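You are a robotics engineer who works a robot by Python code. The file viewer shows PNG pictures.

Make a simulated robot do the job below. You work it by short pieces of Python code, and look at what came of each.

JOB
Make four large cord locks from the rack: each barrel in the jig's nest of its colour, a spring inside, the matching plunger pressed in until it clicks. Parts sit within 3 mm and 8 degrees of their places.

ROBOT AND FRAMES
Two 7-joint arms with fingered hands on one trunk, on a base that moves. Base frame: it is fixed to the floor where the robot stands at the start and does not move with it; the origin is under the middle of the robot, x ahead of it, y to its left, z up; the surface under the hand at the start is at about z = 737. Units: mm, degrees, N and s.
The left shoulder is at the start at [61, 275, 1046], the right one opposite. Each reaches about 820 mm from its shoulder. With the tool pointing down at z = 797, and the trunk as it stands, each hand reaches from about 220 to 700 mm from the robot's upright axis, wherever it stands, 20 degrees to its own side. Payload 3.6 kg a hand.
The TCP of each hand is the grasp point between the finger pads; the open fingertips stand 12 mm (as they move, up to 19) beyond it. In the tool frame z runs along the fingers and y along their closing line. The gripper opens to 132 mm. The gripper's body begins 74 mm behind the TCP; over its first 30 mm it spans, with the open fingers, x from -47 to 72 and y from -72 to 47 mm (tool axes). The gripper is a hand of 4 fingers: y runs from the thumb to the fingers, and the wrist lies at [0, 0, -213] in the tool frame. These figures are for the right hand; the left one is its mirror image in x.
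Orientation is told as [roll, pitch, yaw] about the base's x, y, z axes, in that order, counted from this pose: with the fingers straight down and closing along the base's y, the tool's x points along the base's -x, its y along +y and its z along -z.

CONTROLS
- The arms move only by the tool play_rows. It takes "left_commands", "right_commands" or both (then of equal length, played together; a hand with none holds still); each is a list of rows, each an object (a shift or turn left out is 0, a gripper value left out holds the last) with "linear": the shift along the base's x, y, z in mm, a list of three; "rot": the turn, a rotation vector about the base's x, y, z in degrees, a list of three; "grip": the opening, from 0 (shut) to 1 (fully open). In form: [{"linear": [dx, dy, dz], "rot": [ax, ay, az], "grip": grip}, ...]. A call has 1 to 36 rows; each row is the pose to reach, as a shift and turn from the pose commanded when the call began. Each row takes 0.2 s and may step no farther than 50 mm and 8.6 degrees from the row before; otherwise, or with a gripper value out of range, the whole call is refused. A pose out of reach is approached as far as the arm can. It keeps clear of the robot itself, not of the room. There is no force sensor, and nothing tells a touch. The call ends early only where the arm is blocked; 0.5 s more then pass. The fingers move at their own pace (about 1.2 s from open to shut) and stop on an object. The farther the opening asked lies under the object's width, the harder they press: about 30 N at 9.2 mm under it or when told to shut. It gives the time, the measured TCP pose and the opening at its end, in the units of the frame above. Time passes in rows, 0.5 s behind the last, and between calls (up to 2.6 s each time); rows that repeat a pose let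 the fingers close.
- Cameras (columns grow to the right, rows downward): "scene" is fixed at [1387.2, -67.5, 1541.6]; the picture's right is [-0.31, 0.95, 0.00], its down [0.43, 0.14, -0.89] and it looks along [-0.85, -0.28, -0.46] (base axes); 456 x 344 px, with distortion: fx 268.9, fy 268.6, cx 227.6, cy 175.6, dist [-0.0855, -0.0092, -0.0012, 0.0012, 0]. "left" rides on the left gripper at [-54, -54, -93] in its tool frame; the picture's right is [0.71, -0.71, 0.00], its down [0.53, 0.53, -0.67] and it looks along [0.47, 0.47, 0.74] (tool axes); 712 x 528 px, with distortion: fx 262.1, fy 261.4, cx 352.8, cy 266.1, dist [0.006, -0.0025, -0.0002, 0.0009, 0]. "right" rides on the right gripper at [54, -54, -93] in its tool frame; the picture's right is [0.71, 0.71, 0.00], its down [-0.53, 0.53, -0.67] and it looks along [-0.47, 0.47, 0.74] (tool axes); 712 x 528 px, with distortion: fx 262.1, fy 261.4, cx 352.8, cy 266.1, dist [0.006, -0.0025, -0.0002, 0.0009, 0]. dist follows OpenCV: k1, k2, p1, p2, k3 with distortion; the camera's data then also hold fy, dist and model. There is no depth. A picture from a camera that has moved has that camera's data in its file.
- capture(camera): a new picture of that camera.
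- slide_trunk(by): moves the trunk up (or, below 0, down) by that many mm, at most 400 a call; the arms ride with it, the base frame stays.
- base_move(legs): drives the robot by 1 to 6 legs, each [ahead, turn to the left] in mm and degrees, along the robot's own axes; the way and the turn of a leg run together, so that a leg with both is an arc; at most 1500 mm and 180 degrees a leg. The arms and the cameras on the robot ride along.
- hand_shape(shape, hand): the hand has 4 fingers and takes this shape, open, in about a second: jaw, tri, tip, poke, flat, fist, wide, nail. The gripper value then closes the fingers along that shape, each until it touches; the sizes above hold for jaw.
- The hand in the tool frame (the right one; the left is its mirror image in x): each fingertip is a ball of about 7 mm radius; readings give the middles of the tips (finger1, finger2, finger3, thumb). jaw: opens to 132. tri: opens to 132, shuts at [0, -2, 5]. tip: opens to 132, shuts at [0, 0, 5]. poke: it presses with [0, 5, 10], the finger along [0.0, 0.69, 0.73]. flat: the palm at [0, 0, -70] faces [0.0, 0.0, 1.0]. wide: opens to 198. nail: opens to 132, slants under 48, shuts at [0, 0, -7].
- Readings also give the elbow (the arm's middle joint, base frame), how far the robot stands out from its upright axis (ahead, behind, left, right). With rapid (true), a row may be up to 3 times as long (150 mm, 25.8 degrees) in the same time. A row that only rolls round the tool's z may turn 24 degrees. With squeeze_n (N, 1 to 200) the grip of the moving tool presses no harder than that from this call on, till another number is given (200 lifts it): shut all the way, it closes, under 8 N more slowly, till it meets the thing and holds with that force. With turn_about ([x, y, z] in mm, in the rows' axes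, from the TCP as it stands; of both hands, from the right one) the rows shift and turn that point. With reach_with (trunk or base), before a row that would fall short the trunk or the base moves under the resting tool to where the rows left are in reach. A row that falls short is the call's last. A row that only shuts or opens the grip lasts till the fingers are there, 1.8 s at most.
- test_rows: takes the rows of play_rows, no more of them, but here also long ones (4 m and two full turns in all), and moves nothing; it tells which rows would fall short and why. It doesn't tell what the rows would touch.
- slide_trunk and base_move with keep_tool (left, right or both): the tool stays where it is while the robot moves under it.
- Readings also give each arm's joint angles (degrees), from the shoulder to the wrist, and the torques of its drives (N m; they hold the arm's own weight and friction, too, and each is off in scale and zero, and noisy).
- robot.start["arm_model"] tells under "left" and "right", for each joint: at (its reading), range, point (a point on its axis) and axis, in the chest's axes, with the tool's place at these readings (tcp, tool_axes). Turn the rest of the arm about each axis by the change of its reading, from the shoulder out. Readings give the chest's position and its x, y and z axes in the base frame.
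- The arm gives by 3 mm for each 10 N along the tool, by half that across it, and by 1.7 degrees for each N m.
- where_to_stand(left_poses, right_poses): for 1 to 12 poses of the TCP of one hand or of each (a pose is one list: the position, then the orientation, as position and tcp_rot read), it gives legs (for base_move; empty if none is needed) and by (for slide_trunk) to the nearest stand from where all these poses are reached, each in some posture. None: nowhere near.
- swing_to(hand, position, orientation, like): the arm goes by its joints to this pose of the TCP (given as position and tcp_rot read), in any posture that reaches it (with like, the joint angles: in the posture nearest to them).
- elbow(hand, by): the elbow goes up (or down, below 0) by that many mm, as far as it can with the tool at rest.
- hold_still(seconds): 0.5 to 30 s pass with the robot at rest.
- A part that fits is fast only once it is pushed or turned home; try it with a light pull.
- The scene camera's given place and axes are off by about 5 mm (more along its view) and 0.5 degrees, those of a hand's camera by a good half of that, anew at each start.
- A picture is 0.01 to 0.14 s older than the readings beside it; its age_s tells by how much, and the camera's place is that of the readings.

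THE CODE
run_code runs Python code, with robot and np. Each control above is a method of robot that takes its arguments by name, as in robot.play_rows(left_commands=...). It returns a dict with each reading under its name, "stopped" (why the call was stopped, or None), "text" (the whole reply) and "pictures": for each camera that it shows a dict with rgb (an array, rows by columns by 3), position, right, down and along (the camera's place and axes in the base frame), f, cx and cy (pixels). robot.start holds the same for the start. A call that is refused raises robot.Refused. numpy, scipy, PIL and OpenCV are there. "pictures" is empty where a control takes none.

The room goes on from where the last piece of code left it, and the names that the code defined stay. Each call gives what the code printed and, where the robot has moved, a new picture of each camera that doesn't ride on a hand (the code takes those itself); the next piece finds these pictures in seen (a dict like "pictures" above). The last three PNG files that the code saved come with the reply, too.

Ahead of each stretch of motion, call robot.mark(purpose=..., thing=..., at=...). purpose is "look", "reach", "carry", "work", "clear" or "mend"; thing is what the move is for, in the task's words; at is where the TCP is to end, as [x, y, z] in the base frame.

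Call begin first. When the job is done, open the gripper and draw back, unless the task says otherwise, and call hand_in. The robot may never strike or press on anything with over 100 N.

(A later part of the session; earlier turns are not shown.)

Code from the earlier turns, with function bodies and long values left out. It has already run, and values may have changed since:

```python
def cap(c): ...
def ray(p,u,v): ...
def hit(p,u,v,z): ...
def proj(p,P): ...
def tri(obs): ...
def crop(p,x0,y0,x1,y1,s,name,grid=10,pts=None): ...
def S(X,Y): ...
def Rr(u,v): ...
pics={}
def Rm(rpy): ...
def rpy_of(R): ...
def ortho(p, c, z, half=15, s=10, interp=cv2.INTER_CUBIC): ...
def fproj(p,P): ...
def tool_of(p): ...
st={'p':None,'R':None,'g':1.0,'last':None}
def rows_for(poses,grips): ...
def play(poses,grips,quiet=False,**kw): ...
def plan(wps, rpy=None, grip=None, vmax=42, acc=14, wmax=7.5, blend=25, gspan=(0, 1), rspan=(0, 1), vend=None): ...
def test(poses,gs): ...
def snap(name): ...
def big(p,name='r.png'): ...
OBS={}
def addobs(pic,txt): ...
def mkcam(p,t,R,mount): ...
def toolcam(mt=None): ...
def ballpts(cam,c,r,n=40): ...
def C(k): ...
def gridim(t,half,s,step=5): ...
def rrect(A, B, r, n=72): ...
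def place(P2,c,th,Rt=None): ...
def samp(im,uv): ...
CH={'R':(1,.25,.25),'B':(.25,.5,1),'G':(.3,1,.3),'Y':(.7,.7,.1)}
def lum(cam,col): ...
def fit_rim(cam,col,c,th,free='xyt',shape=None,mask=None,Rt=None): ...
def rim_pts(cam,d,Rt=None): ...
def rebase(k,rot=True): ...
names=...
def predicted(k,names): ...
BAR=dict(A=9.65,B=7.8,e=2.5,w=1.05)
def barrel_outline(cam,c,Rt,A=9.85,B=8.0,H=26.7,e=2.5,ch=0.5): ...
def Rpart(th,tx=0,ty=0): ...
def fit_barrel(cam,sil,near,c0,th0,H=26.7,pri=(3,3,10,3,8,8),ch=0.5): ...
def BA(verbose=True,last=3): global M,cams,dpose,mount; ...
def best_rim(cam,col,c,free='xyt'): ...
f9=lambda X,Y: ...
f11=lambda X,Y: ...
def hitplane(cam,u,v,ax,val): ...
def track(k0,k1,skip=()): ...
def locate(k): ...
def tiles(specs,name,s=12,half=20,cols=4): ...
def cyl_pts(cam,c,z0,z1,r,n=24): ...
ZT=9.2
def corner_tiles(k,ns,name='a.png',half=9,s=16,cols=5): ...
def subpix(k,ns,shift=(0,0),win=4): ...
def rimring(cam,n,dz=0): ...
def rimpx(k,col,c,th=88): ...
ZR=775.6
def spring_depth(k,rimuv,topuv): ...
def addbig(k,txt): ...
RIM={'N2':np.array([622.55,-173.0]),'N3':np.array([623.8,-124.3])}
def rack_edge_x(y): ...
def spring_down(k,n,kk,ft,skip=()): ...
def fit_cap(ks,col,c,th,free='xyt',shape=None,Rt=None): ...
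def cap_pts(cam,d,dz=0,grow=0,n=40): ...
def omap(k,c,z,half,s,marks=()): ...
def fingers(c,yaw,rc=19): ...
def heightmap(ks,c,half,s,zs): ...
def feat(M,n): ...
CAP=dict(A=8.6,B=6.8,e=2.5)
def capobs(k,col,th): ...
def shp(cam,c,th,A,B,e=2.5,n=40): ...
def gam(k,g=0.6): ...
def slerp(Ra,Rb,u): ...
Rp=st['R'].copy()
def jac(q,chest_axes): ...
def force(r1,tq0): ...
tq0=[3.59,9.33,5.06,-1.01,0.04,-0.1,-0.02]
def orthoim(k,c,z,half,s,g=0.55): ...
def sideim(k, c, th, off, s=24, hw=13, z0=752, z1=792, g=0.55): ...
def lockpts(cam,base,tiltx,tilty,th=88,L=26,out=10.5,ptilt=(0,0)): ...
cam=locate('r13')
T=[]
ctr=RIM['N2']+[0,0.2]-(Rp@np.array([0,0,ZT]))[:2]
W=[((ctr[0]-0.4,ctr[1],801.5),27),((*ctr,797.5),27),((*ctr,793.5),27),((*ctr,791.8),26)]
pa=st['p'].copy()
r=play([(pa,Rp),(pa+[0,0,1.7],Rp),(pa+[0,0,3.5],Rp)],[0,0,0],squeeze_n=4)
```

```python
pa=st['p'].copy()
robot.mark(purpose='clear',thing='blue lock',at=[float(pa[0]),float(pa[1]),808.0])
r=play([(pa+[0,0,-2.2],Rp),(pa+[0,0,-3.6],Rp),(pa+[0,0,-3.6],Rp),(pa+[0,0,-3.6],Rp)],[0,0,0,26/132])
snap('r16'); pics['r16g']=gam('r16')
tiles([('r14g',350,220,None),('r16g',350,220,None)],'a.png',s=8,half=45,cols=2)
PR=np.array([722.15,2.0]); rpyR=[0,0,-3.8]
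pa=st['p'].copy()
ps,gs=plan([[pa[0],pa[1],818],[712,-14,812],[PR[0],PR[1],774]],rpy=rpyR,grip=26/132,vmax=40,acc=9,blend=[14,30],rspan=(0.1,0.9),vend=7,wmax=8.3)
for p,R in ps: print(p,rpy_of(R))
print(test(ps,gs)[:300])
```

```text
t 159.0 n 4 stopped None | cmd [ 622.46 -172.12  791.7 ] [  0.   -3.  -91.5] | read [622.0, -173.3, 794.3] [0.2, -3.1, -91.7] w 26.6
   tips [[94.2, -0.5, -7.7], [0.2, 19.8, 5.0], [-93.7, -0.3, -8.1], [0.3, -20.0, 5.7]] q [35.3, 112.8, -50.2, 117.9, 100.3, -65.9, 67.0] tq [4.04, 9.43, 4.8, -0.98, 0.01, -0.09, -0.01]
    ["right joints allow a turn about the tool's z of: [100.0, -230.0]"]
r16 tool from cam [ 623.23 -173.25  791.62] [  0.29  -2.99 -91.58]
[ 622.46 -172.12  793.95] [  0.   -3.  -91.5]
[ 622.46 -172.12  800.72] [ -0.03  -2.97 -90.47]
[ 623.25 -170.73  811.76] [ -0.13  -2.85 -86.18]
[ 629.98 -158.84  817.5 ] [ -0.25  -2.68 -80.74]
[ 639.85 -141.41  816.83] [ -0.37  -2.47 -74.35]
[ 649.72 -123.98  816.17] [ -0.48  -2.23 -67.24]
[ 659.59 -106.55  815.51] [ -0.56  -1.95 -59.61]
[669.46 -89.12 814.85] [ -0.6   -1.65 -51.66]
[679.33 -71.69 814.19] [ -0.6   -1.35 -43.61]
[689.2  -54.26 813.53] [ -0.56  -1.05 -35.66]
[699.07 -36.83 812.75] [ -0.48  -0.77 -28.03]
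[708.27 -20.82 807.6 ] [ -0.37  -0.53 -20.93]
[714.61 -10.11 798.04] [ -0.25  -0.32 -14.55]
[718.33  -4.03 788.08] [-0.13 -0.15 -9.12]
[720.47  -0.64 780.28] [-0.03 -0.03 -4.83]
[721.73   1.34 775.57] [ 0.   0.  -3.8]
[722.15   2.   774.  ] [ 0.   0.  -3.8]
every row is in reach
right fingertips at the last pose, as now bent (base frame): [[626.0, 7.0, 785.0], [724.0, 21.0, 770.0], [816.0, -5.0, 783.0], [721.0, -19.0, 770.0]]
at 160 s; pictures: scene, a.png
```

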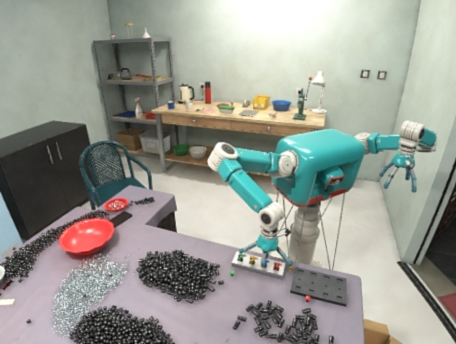

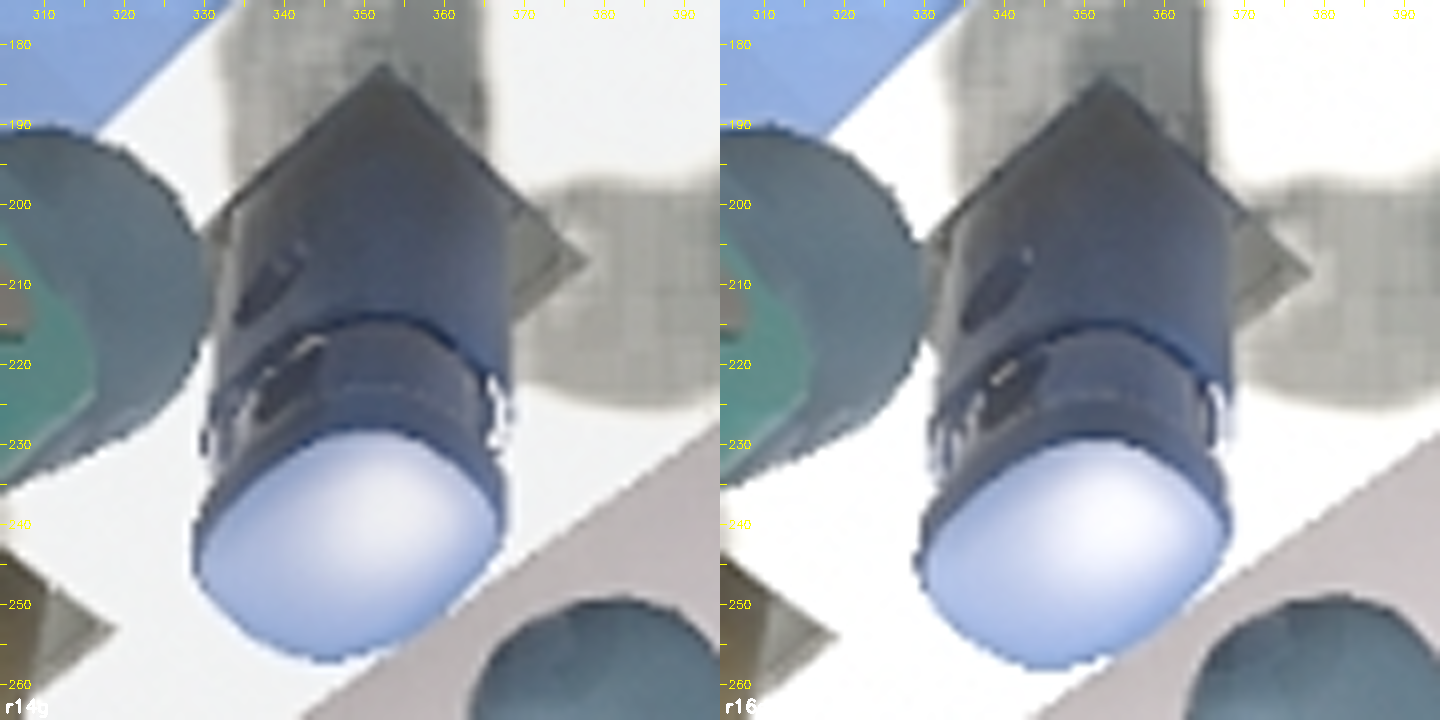

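```python
robot.mark(purpose='reach',thing='red plunger',at=[722.2,2.0,759.5])
r=play(ps,gs)
snap('s1'); big(pics['s1'])
allK=[n for n in names]
pp=predicted('s1',allK)
vis=[n for n in allK if 8<pp[n][0]<704 and 8<pp[n][1]<330]
print({n:pp[n].round(0).tolist() for n in vis})
```

```text
t 164.3 n 17 stopped None | cmd [722.15   2.   774.  ] [ 0.   0.  -3.8] | read [721.8, 0.8, 775.1] [-0.1, -0.2, -4.0] w 26.3
   tips [[95.6, 0.1, -9.7], [0.2, 19.8, 5.0], [-93.7, -0.3, -8.1], [0.3, -20.0, 5.7]] q [58.6, 72.9, -50.9, 81.4, 85.4, -88.0, -21.3] tq [10.27, 8.3, 5.76, 0.92, -0.02, 0.01, -0.03]
    ["right joints allow a turn about the tool's z of: [190.0, -150.0]"]
s1 tool from cam [722.98   0.15 773.32] [-0.07 -0.09 -4.12]
{'B1pp': [606.0, 66.0], 'B1mp': [676.0, 11.0], 'B2pp': [639.0, 161.0], 'B2pm': [625.0, 122.0], 'B2mp': [696.0, 126.0], 'B2mm': [688.0, 79.0], 'B3pp': [660.0, 225.0], 'B3pm': [651.0, 198.0], 'P0pp': [347.0, 136.0], 'P0pm': [312.0, 102.0], 'P0mp': [373.0, 106.0], 'P0mm': [337.0, 66.0], 'P1pp': [420.0, 208.0], 'P1pm': [396.0, 185.0], 'P1mp': [445.0, 188.0], 'P1mm': [422.0, 162.0], 'P2pp': [471.0, 258.0], 'P2pm': [454.0, 242.0], 'P2mp': [495.0, 244.0], 'P2mm': [479.0, 225.0], 'P3pp': [510.0, 296.0], 'P3pm': [497.0, 283.0], 'P3mp': [532.0, 285.0], 'P3mm': [520.0, 271.0], 'S1': [505.0, 114.0], 'S2': [553.0, 193.0], 'S3': [586.0, 248.0], 'Kpp': [502.0, 314.0], 'Kpm': [259.0, 99.0]}
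at 165 s; pictures: scene, r.png
```

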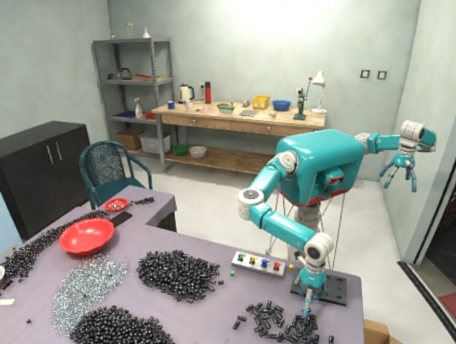

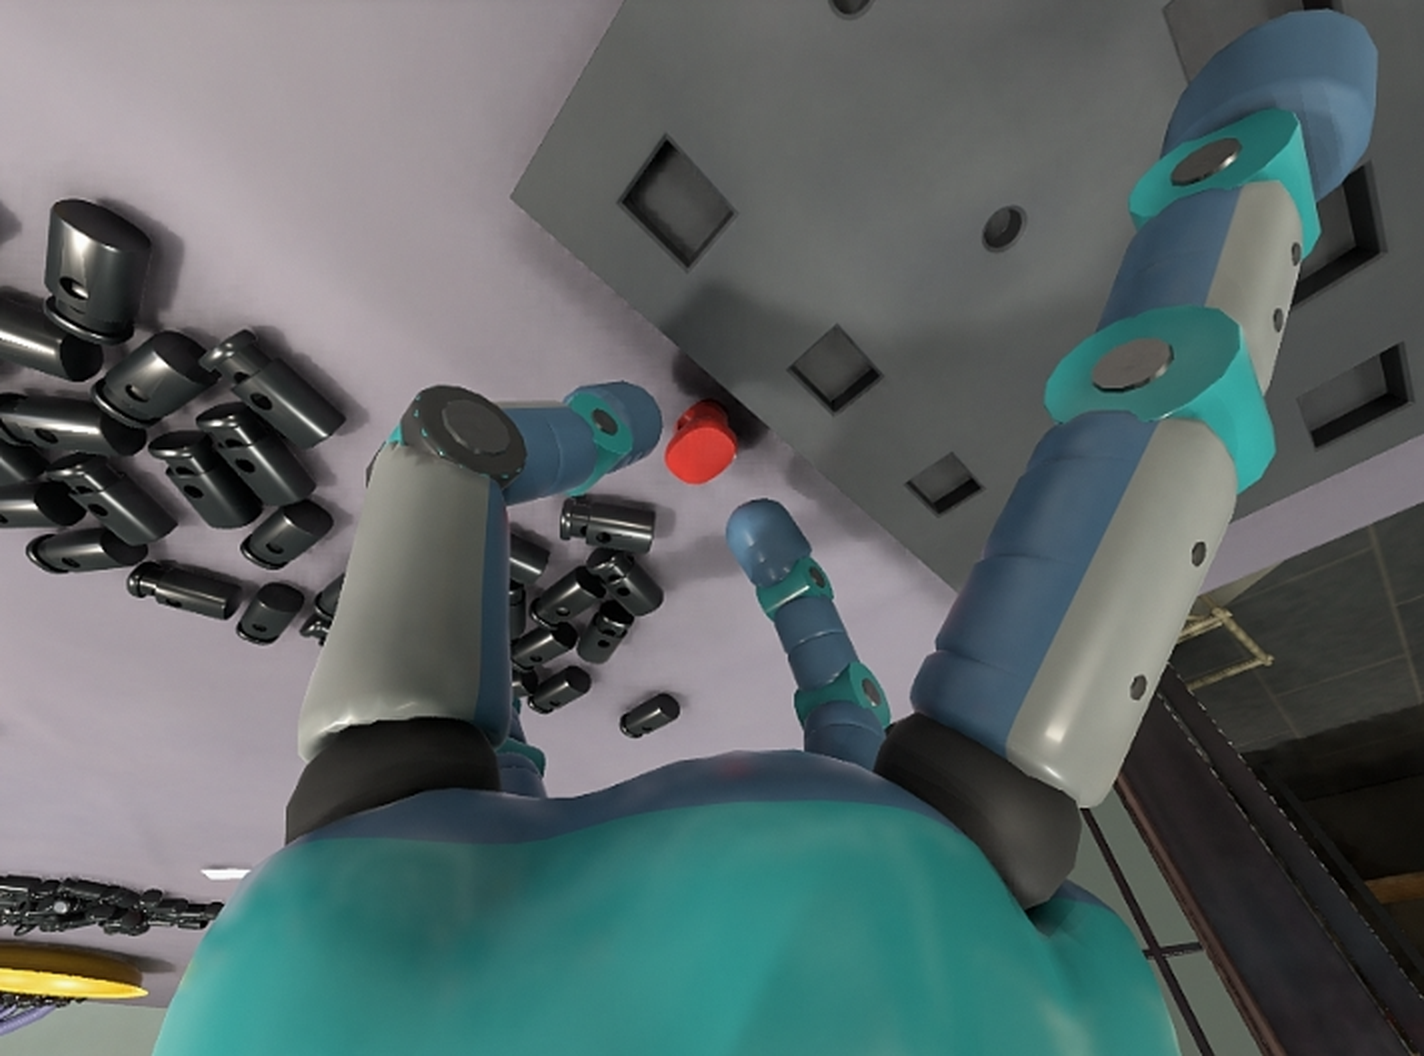

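```python
ns=['Kpm','P0pp','P0pm','P0mp','P0mm','P1pp','P1pm','P1mp','P1mm','P2pp','P2pm','P2mp','P2mm','B2mp','B3pp']
corner_tiles('s1',ns,'b.png',cols=5)
```

```text
{'Kpm': [259.1, 98.5], 'P0pp': [346.9, 136.2], 'P0pm': [312.1, 101.9], 'P0mp': [372.6, 106.1], 'P0mm': [337.4, 66.4], 'P1pp': [419.8, 207.9], 'P1pm': [396.3, 184.8], 'P1mp': [445.1, 187.6], 'P1mm': [421.9, 161.6], 'P2pp': [471.2, 258.4], 'P2pm': [454.3, 241.8], 'P2mp': [495.3, 243.7], 'P2mm': [478.8, 225.4], 'B2mp': [696.4, 126.0], 'B3pp': [660.1, 225.0]}
at 165 s; pictures: b.png
```

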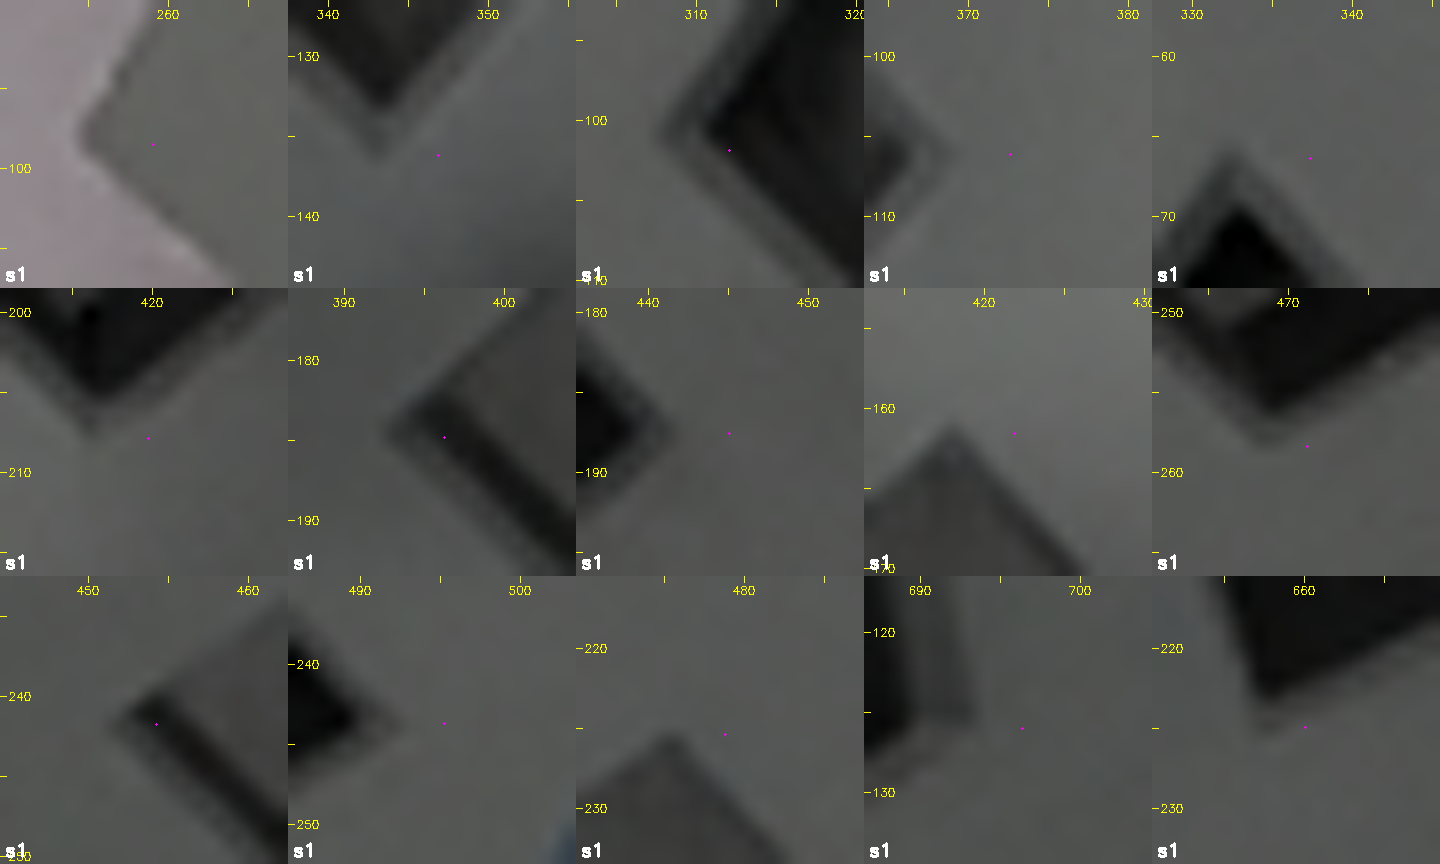

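```python
OBS['s1']=[]
addobs('s1','Kpm 254.0 98.2; P0pp 343.1 136.5; P0pm 307.3 101.5; P0mp 369.2 106.0; P0mm 332.3 65.7; P1pp 416.2 208.0; P1pm 392.2 184.5; P1mp 442.1 187.4; P1mm 418.0 160.8; P2pp 468.5 258.8; P2pm 451.0 241.9; P2mp 492.9 243.8; P2mm 475.5 225.0; B2mp 693.8 125.7; B3pp 657.2 225.5')
cam=locate('s1')
d=fit_cap(['s1'],'R',(722.15,2.0,753.1),-3.8,free='xyt') if 'R' in CH else print(CH)
print(d)
pics['s1g']=gam('s1',0.8)
if d: tiles([('s1g',350,222,cap_pts(cam,d)),('s1g',350,222,None)],'a.png',s=14,half=28,cols=2)
```

```text
s1 dpose [-0.98  1.4  -0.32  0.02 -0.04  0.02] rms 0.36 tool [722.     1.56 773.  ] [-0.05 -0.13 -4.1 ]
{'x': 721.7, 'y': 1.73, 'z': 753.1, 't': -4.79, 'A': 8.6, 'B': 6.8, 'e': 2.5, 'score': 4.04}
at 165 s; pictures: a.png
```

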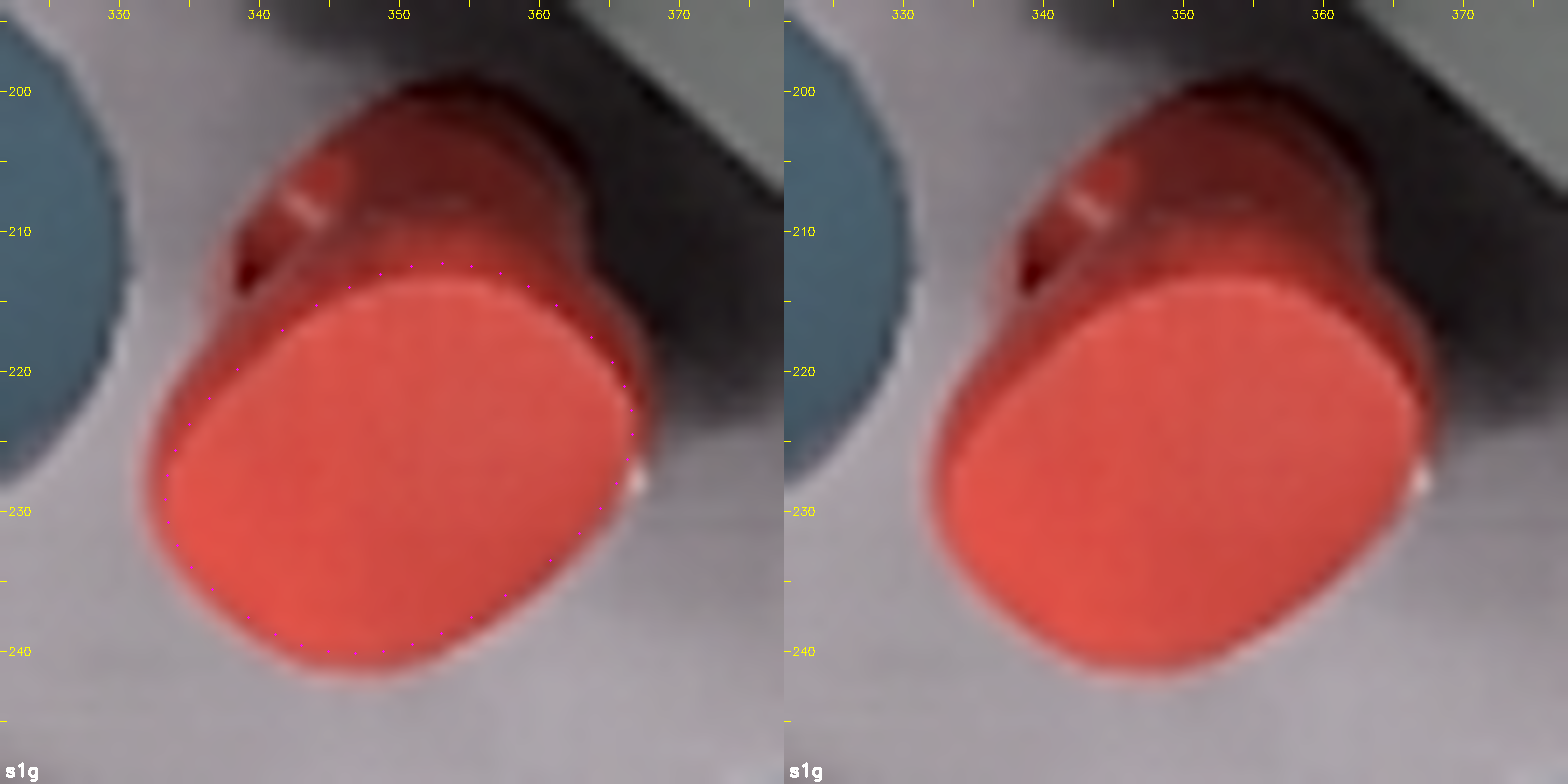

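```python
print(hit(cam,350,227.1,753.1))
rebase('s1',rot=False)
pa=st['p'].copy(); Rq=st['R'].copy(); tg=np.array([722.1,1.9,759.4])
ps=[(pa+(tg-pa)*np.array([w,w,u]),Rq) for u,w in ((0.22,0.6),(0.58,1),(0.87,1),(1,1))]
r=play(ps,[26/132,25/132,24/132,23/132])
snap('s2'); track('s1','s2',skip=('B2mp','B3pp')); cam=locate('s2')
pics['s2g']=gam('s2',0.8)
d=dict(x=722.1,y=2.0,z=753.1,t=-4,**CAP)
tiles([('s2g',350,232,cap_pts(cam,d)),('s2g',350,232,None)],'a.png',s=11,half=36,cols=2)
```

```text
[721.76   1.87 753.1 ]
t 168.8 n 4 stopped None | cmd [722.1   1.9 759.4] [ 0.   0.  -3.8] | read [721.9, 1.3, 762.1] [-0.1, -0.2, -4.0] w 23.4
   tips [[95.6, 0.1, -9.7], [0.1, 18.4, 4.7], [-94.5, -0.5, -7.2], [-0.5, -18.0, 4.6]] q [57.6, 72.1, -51.3, 80.9, 84.5, -86.8, -21.4] tq [10.18, 7.61, 5.54, 0.74, 0.04, -0.02, 0.05]
    ["right joints allow a turn about the tool's z of: [190.0, -150.0]"]
s2 tool from cam [722.03   2.12 760.58] [-0.1  -0.18 -4.  ]
[('Kpm', 240.9, 104.6), ('P0pp', 339.9, 146.5), ('P0pm', 300.3, 108.3), ('P0mp', 368.8, 113.2), ('P0mm', 327.6, 69.3), ('P1pp', 419.6, 222.8), ('P1pm', 394.4, 197.5), ('P1mp', 448.2, 200.5), ('P1mm', 422.2, 172.9), ('P2pp', 475.6, 274.3), ('P2pm', 457.5, 257.1), ('P2mp', 503.5, 260.8), ('P2mm', 483.9, 239.7)]
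s2 dpose [-0.23  0.26 -0.69 -0.05  0.   -0.07] rms 0.6 tool [721.8    2.38 759.89] [-0.15 -0.19 -4.07]
at 169 s; pictures: scene, a.png
```

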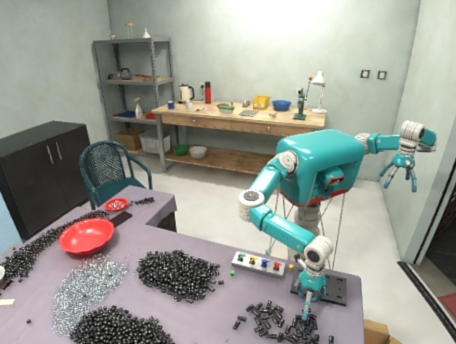

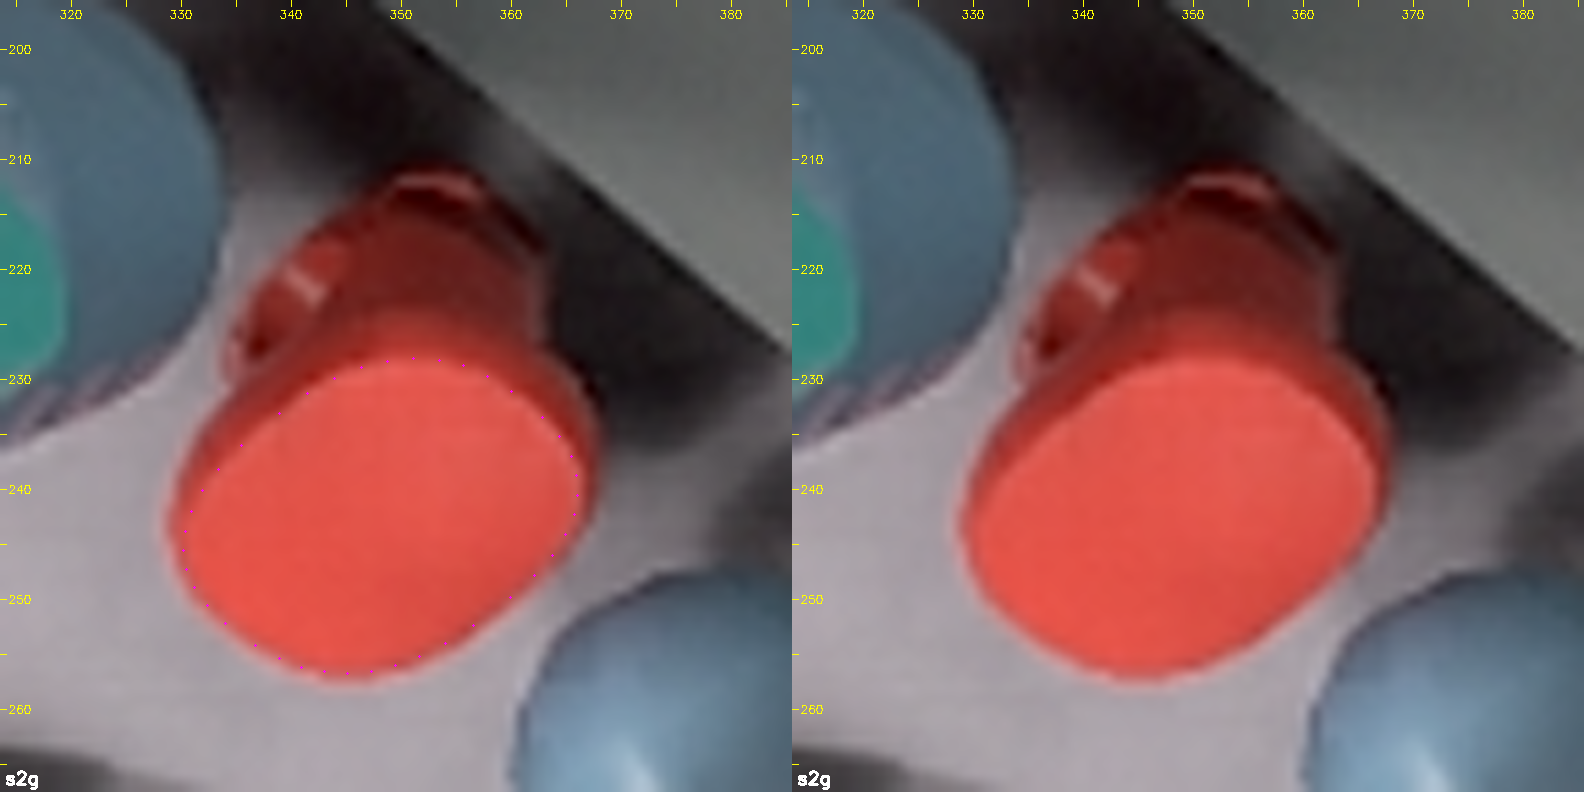

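```python
rebase('s2',rot=False)
t,R=C('s2')['tool']
capT=R.T@(np.array([722.1,2.0,753.1])-t); axT=R.T@np.array([0,0,-1.])
held=dict(cap=capT,ax=axT,foot=capT+16*axT); print(held)
rpyN=[0,0,-92]; Rn=Rm(rpyN)
tgt=np.r_[RIM['N3'],ZR+4]-Rn@held['foot']; print(tgt)
pa=st['p'].copy(); Rq=st['R'].copy()
r=play([(pa,Rq)],[0],squeeze_n=4)
if 6<r['right_gripper_width']<18:
    robot.mark(purpose='carry',thing='red plunger',at=[float(tgt[0]),float(tgt[1]),792.0])
    ps,gs=plan([[pa[0],pa[1],800],[tgt[0]+6,tgt[1]+8,815],tgt],rpy=rpyN,vmax=40,acc=9,blend=[22,14],rspan=(0.12,0.92),vend=6,wmax=8.3)
    for p,R_ in ps: print(p,rpy_of(R_))
    r=play(ps,gs)
snap('s3'); big(pics['s3'])
corner_tiles('s3',['N3mm','N3mp','N3pp','N2mm','N2mp','N2pp','Jpp','Jmp','Jmm','Jpm'],'b.png',cols=5)
crop(gam('s3'),315,175,395,275,10,'a.png')
```

```text
{'cap': array([-0.31, -0.34,  6.79]), 'ax': array([0., 0., 1.]), 'foot': array([-0.25, -0.29, 22.79])}
[ 624.1  -124.06  802.39]
t 173.6 n 1 stopped None | cmd [721.8    2.38 759.89] [ 0.   0.  -3.8] | read [721.8, 1.4, 762.2] [-0.1, -0.2, -4.0] w 9.4
   tips [[89.7, -0.5, -3.6], [-0.1, 12.5, 5.9], [-86.7, 0.1, -2.1], [0.1, -12.2, 4.6]] q [57.6, 72.1, -51.3, 80.9, 84.6, -86.8, -21.3] tq [10.13, 7.62, 5.67, 0.63, 0.02, -0.09, -0.01]
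    ["right joints allow a turn about the tool's z of: [190.0, -150.0]"]
[721.8    2.38 761.82] [ 0.   0.  -3.8]
[721.8    2.38 767.62] [ 0.   0.  -3.8]
[721.8    2.38 777.28] [ 0.    0.   -7.54]
[720.29   0.43 790.46] [  0.     0.   -12.64]
[712.38  -9.78 800.94] [  0.     0.   -18.76]
[701.98 -23.22 803.24] [  0.     0.   -25.68]
[691.52 -36.73 804.95] [  0.    0.  -33.2]
[681.05 -50.25 806.66] [  0.     0.   -41.11]
[670.59 -63.76 808.38] [  0.    0.  -49.2]
[660.13 -77.27 810.09] [  0.     0.   -57.25]
[649.93 -90.45 811.76] [  0.     0.   -65.06]
[ 641.3  -101.6   813.17] [  0.     0.   -72.41]
[ 634.23 -110.74  813.44] [  0.    0.  -79.1]
[ 629.12 -117.42  810.37] [  0.     0.   -84.91]
[ 626.1  -121.4   806.32] [  0.     0.   -89.64]
[ 624.58 -123.42  803.4 ] [  0.   0. -92.]
[ 624.1  -124.06  802.39] [  0.   0. -92.]
t 177.8 n 17 stopped None | cmd [ 624.1  -124.06  802.39] [  0.   0. -92.] | read [624.5, -124.4, 803.3] [0.1, -0.2, -91.8] w 9.4
   tips [[83.3, -0.2, 0.1], [-0.1, 12.5, 5.9], [-88.3, 0.3, -3.4], [-0.9, -11.9, 6.4]] q [38.6, 105.3, -45.9, 116.3, 98.3, -71.8, 72.4] tq [4.5, 9.31, 5.23, -1.01, 0.0, -0.02, -0.04]
    ["right joints allow a turn about the tool's z of: [100.0, -240.0]"]
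s3 tool from cam [ 624.39 -125.83  799.64] [  0.08  -0.28 -91.8 ]
{'N3mm': [322.8, 204.3], 'N3mp': [352.4, 176.0], 'N3pp': [377.6, 200.6], 'N2mm': [274.2, 250.9], 'N2mp': [296.1, 230.0], 'N2pp': [321.0, 248.1], 'Jpp': [418.7, 200.4], 'Jmp': [330.4, 103.0], 'Jmm': [162.2, 307.0], 'Jpm': [237.8, 338.8]}
at 178 s; pictures: scene, r.png, b.png, a.png
```

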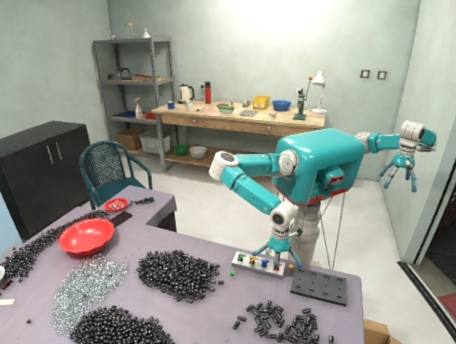

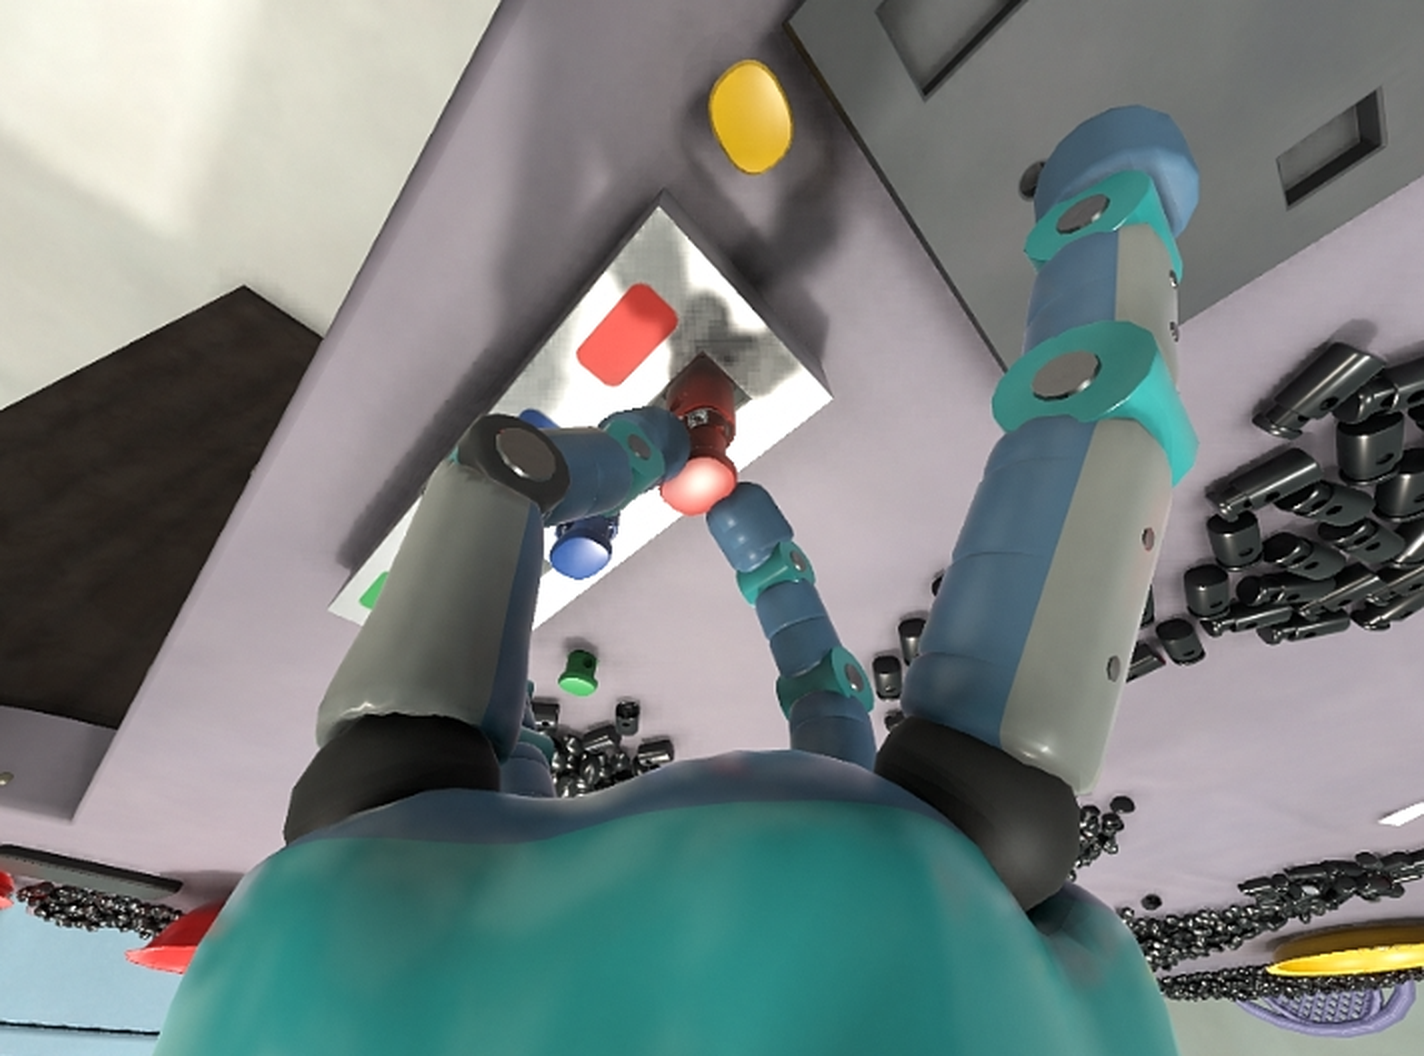

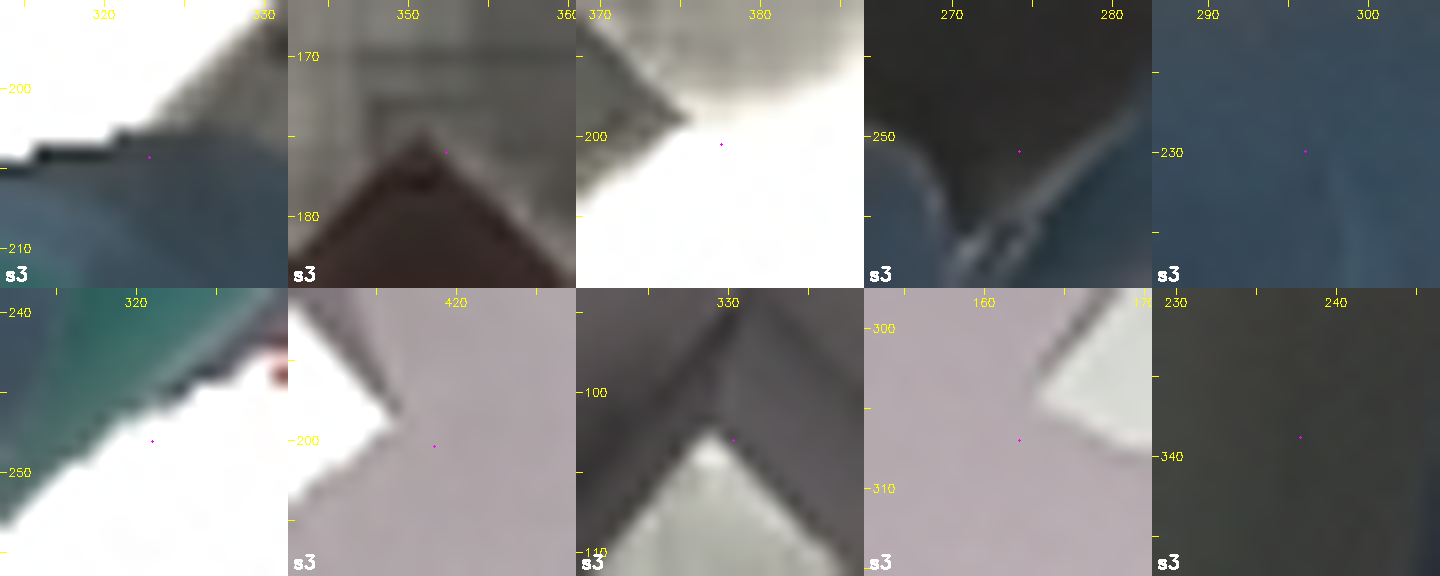

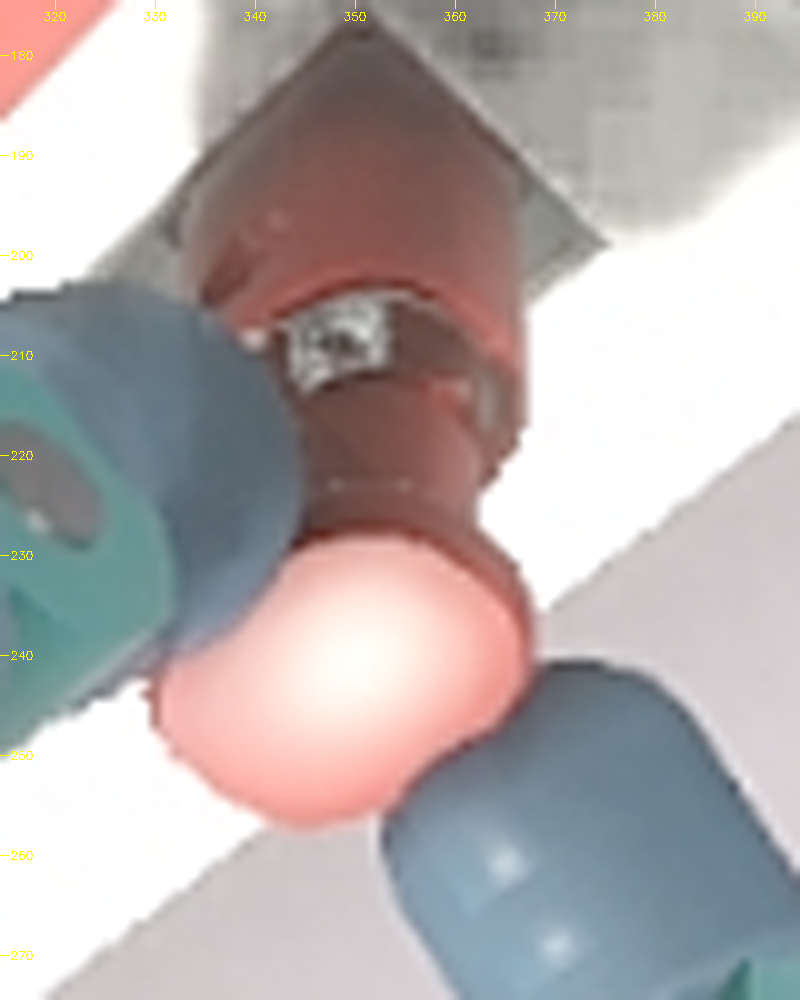

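```python
addobs('s3','N3mp 351.0 174.7; N3pp 375.9 199.1; Jpp 416.4 199.1; Jmp 328.9 101.8; Jmm 162.8 304.7')
corner_tiles('s3',['Kmm','B0pm','P0pp','P0pm','P0mp'],'b.png',cols=5)
cam=locate('s3'); t,R=cam['tool']
f=t+R@held['foot']; cp=t+R@held['cap']; print('foot',f,'cap',cp,'rim',RIM['N3'])
pics['s3g']=gam('s3',0.75)
pts=np.vstack([rim_pts(cam,dict(x=RIM['N3'][0],y=RIM['N3'][1],z=ZR,t=88,**BAR)),shp(cam,cp,88,8.6,6.8)])
tiles([('s3g',350,228,pts),('s2g',350,228,None)],'a.png',s=13,half=32,cols=2)
print('yellow',fit_cap(['s3'],'Y',(589.6,-71.4,753.1),-11.8,free='xyt'))
```

```text
{'Kmm': [397.1, 8.6], 'B0pm': [466.1, 49.5], 'P0pp': [575.9, 152.5], 'P0pm': [540.1, 175.6], 'P0mp': [567.3, 131.1]}
s3 dpose [ 0.58  0.58  1.78 -0.08  0.02  0.01] rms 0.2 tool [ 624.96 -125.25  801.42] [  0.06  -0.36 -91.79]
foot [ 624.68 -125.64  778.62] cap [ 624.62 -125.59  794.62] rim [ 623.8 -124.3]
yellow {'x': 589.73, 'y': -71.74, 'z': 753.1, 't': -11.25, 'A': 8.6, 'B': 6.8, 'e': 2.5, 'score': 7.66}
at 178 s; pictures: b.png, a.png
```

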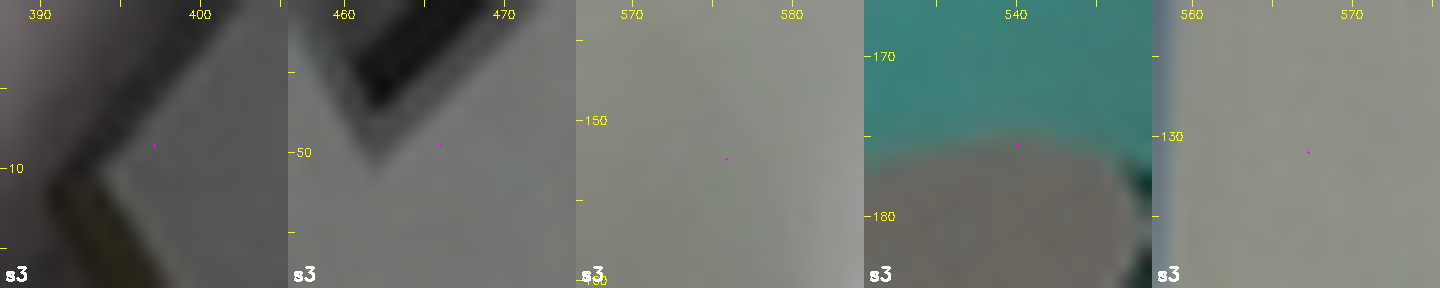

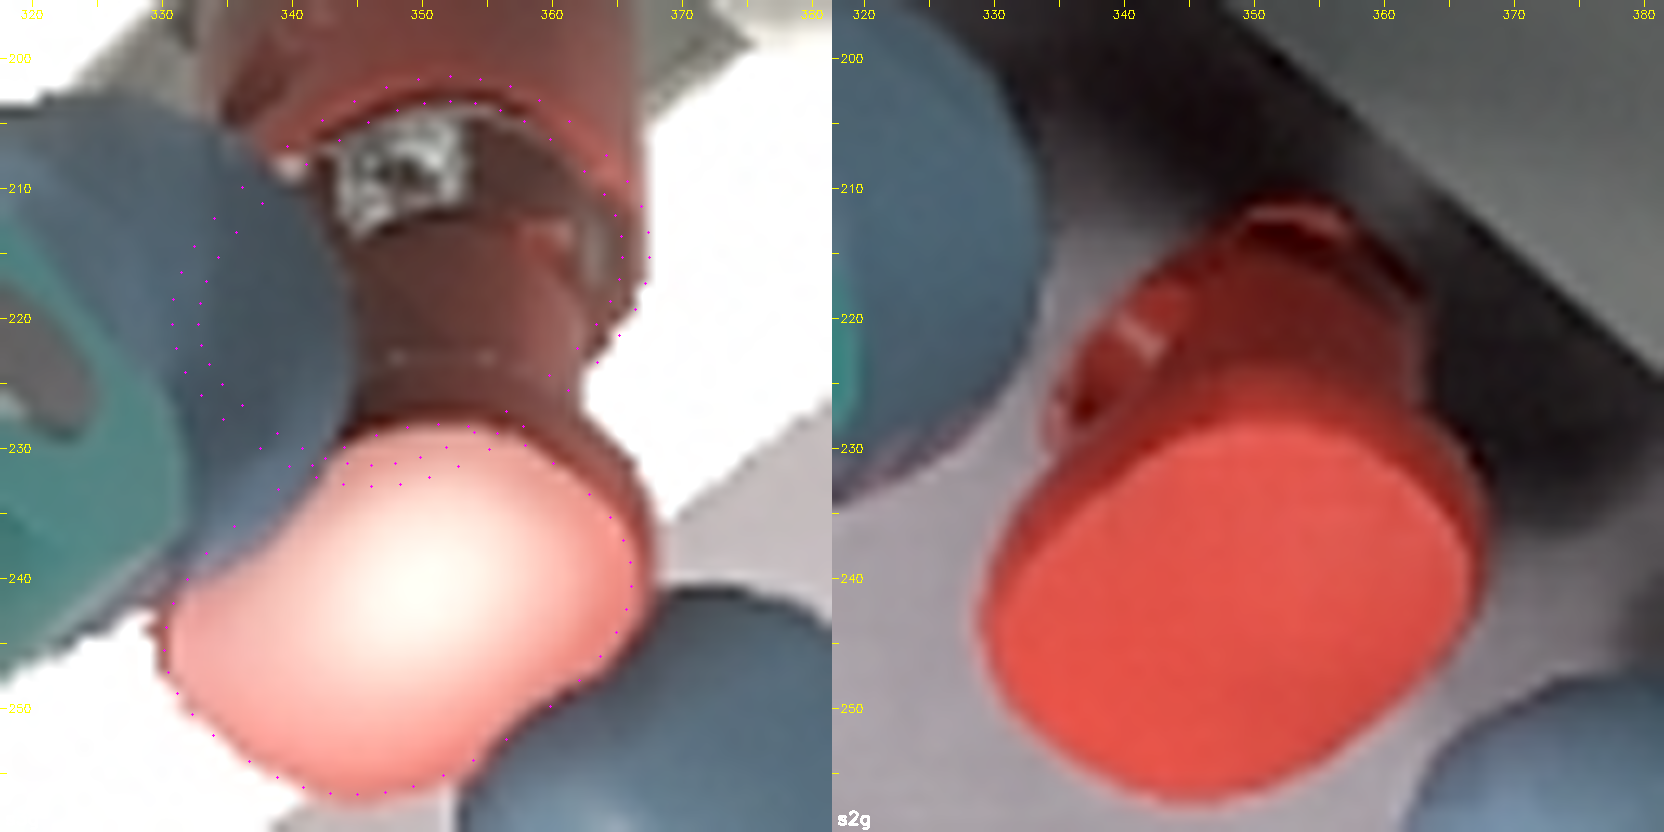

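```python
addobs('s3','Kmm 393.6 10.2; B0pm 461.9 51.6'); cam=locate('s3'); t,R=cam['tool']
print('spring top',hit(cam,348.5,208.5,768.2),hit(C('r6'),433.3,146,768.2))
f=t+R@held['foot']+np.array([0,-0.35,0]); print('foot',f)
rebase('s3',rot=False); pa=st['p'].copy(); Rn=st['R'].copy()
dxy=RIM['N3']-f[:2]; dz=(ZR-5.0-1.5)-f[2]; print(dxy,dz)
ps=[(pa+np.r_[dxy*w,z],Rn) for w,z in ((1,-0.4),(1,-1.8),(1,-4.5),(1,-7.5),(1,dz))]
r=play(ps,[0]*len(ps)); print(force(r,[4.3,9.2,5.1,-1.0,0,0,0]))
snap('s4'); track('s3','s4'); cam=locate('s4'); t,R=cam['tool']
pics['s4g']=gam('s4',0.75)
pts=np.vstack([rim_pts(cam,dict(x=RIM['N3'][0],y=RIM['N3'][1],z=ZR,t=88,**BAR)),shp(cam,np.r_[RIM['N3'],786.6],88,8.6,6.8)])
tiles([('s4g',350,222,pts),('s4g',350,222,None)],'a.png',s=11,half=40,cols=2)
```

```text
s3 dpose [0.38 0.87 2.42 0.01 0.03 0.04] rms 0.45 tool [ 624.77 -124.96  802.06] [  0.05  -0.27 -91.76]
spring top [ 622.86 -123.65  768.2 ] [ 623.93 -124.71  768.2 ]
foot [ 624.48 -125.67  779.27]
[-0.68  1.37] -10.16578495284466
t 182.7 n 5 stopped None | cmd [ 624.09 -123.6   791.89] [  0.   0. -92.] | read [623.0, -123.1, 794.5] [0.2, -0.2, -91.7] w 9.5
   tips [[83.3, -0.2, 0.1], [0.8, 12.4, 6.1], [-88.3, 0.3, -3.4], [-0.9, -11.9, 6.4]] q [38.0, 104.3, -46.3, 116.3, 97.0, -71.1, 73.0] tq [3.51, 9.15, 4.17, -0.39, 0.15, 0.02, -0.06]
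    ["right joints allow a turn about the tool's z of: [90.0, -240.0]"]
(array([-1.5, -1.1, -1.1]), array([ 0.04,  0.18, -0.16,  0.17, -0.07,  0.34, -0.06]), -2.4)
s4 tool from cam [ 623.25 -124.65  793.94] [  0.23  -0.24 -91.79]
[('N3mp', 350.9, 185.4), ('N3pp', 374.9, 213.7), ('Jpp', 417.7, 209.4), ('Jmp', 326.6, 110.3), ('Jmm', 156.9, 314.7), ('Kmm', 394.6, 14.8), ('B0pm', 466.3, 58.2)]
s4 dpose [ 0.76  1.21 -0.66 -0.04  0.03  0.07] rms 1.28 tool [ 624.   -123.44  793.28] [  0.2   -0.27 -91.72]
at 183 s; pictures: scene, a.png
```

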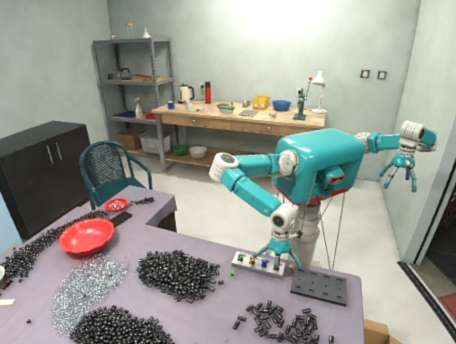

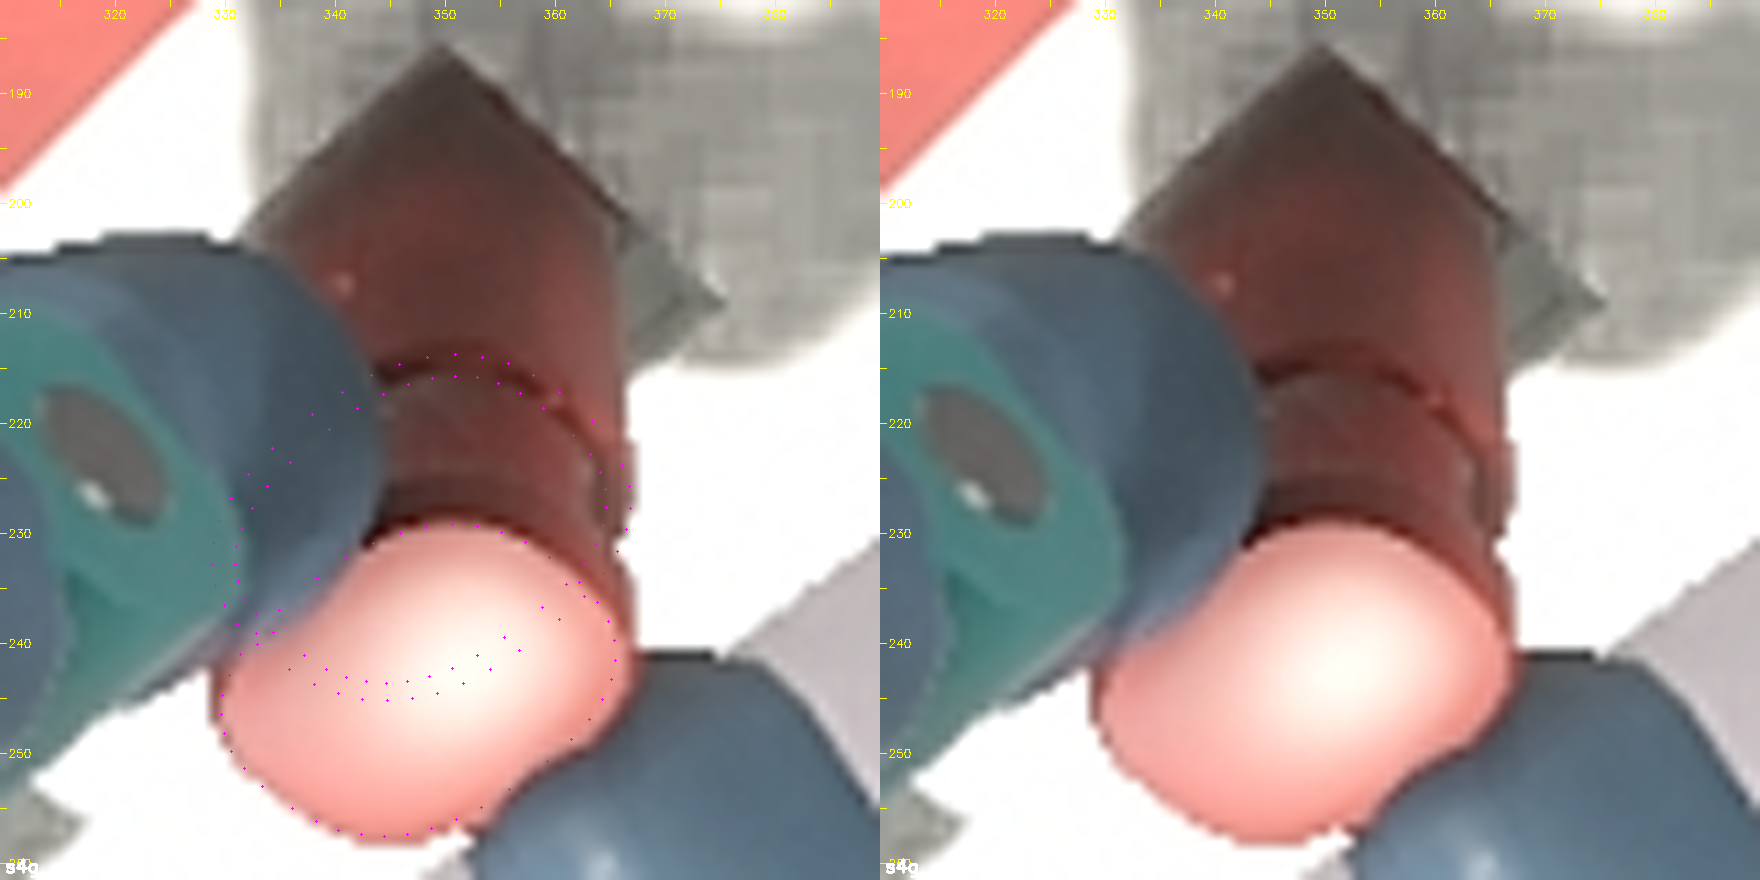

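```python
pa=st['p'].copy()
robot.mark(purpose='work',thing='red plunger',at=[float(pa[0]),float(pa[1]),796.0])
r=play([(pa+[0,0,2.2],Rn),(pa+[0,0,4.2],Rn)],[0,0])
snap('s5'); pics['s5g']=gam('s5',0.75)
tiles([('s4g',350,222,None),('s5g',350,222,None)],'a.png',s=11,half=40,cols=2)
```

```text
t 184.3 n 2 stopped None | cmd [ 624.09 -123.6   796.09] [  0.   0. -92.] | read [623.4, -122.5, 796.5] [0.1, -0.2, -91.7] w 9.5
   tips [[83.3, -0.2, 0.1], [0.8, 12.4, 6.1], [-88.3, 0.3, -3.4], [-0.9, -11.9, 6.4]] q [38.3, 104.3, -46.0, 116.2, 97.4, -71.6, 72.9] tq [5.49, 9.92, 5.6, -0.1, 0.12, -0.11, 0.05]
    ["right joints allow a turn about the tool's z of: [100.0, -240.0]"]
s5 tool from cam [ 622.75 -122.45  796.57] [  0.08  -0.21 -91.73]
at 185 s; pictures: scene, a.png
```

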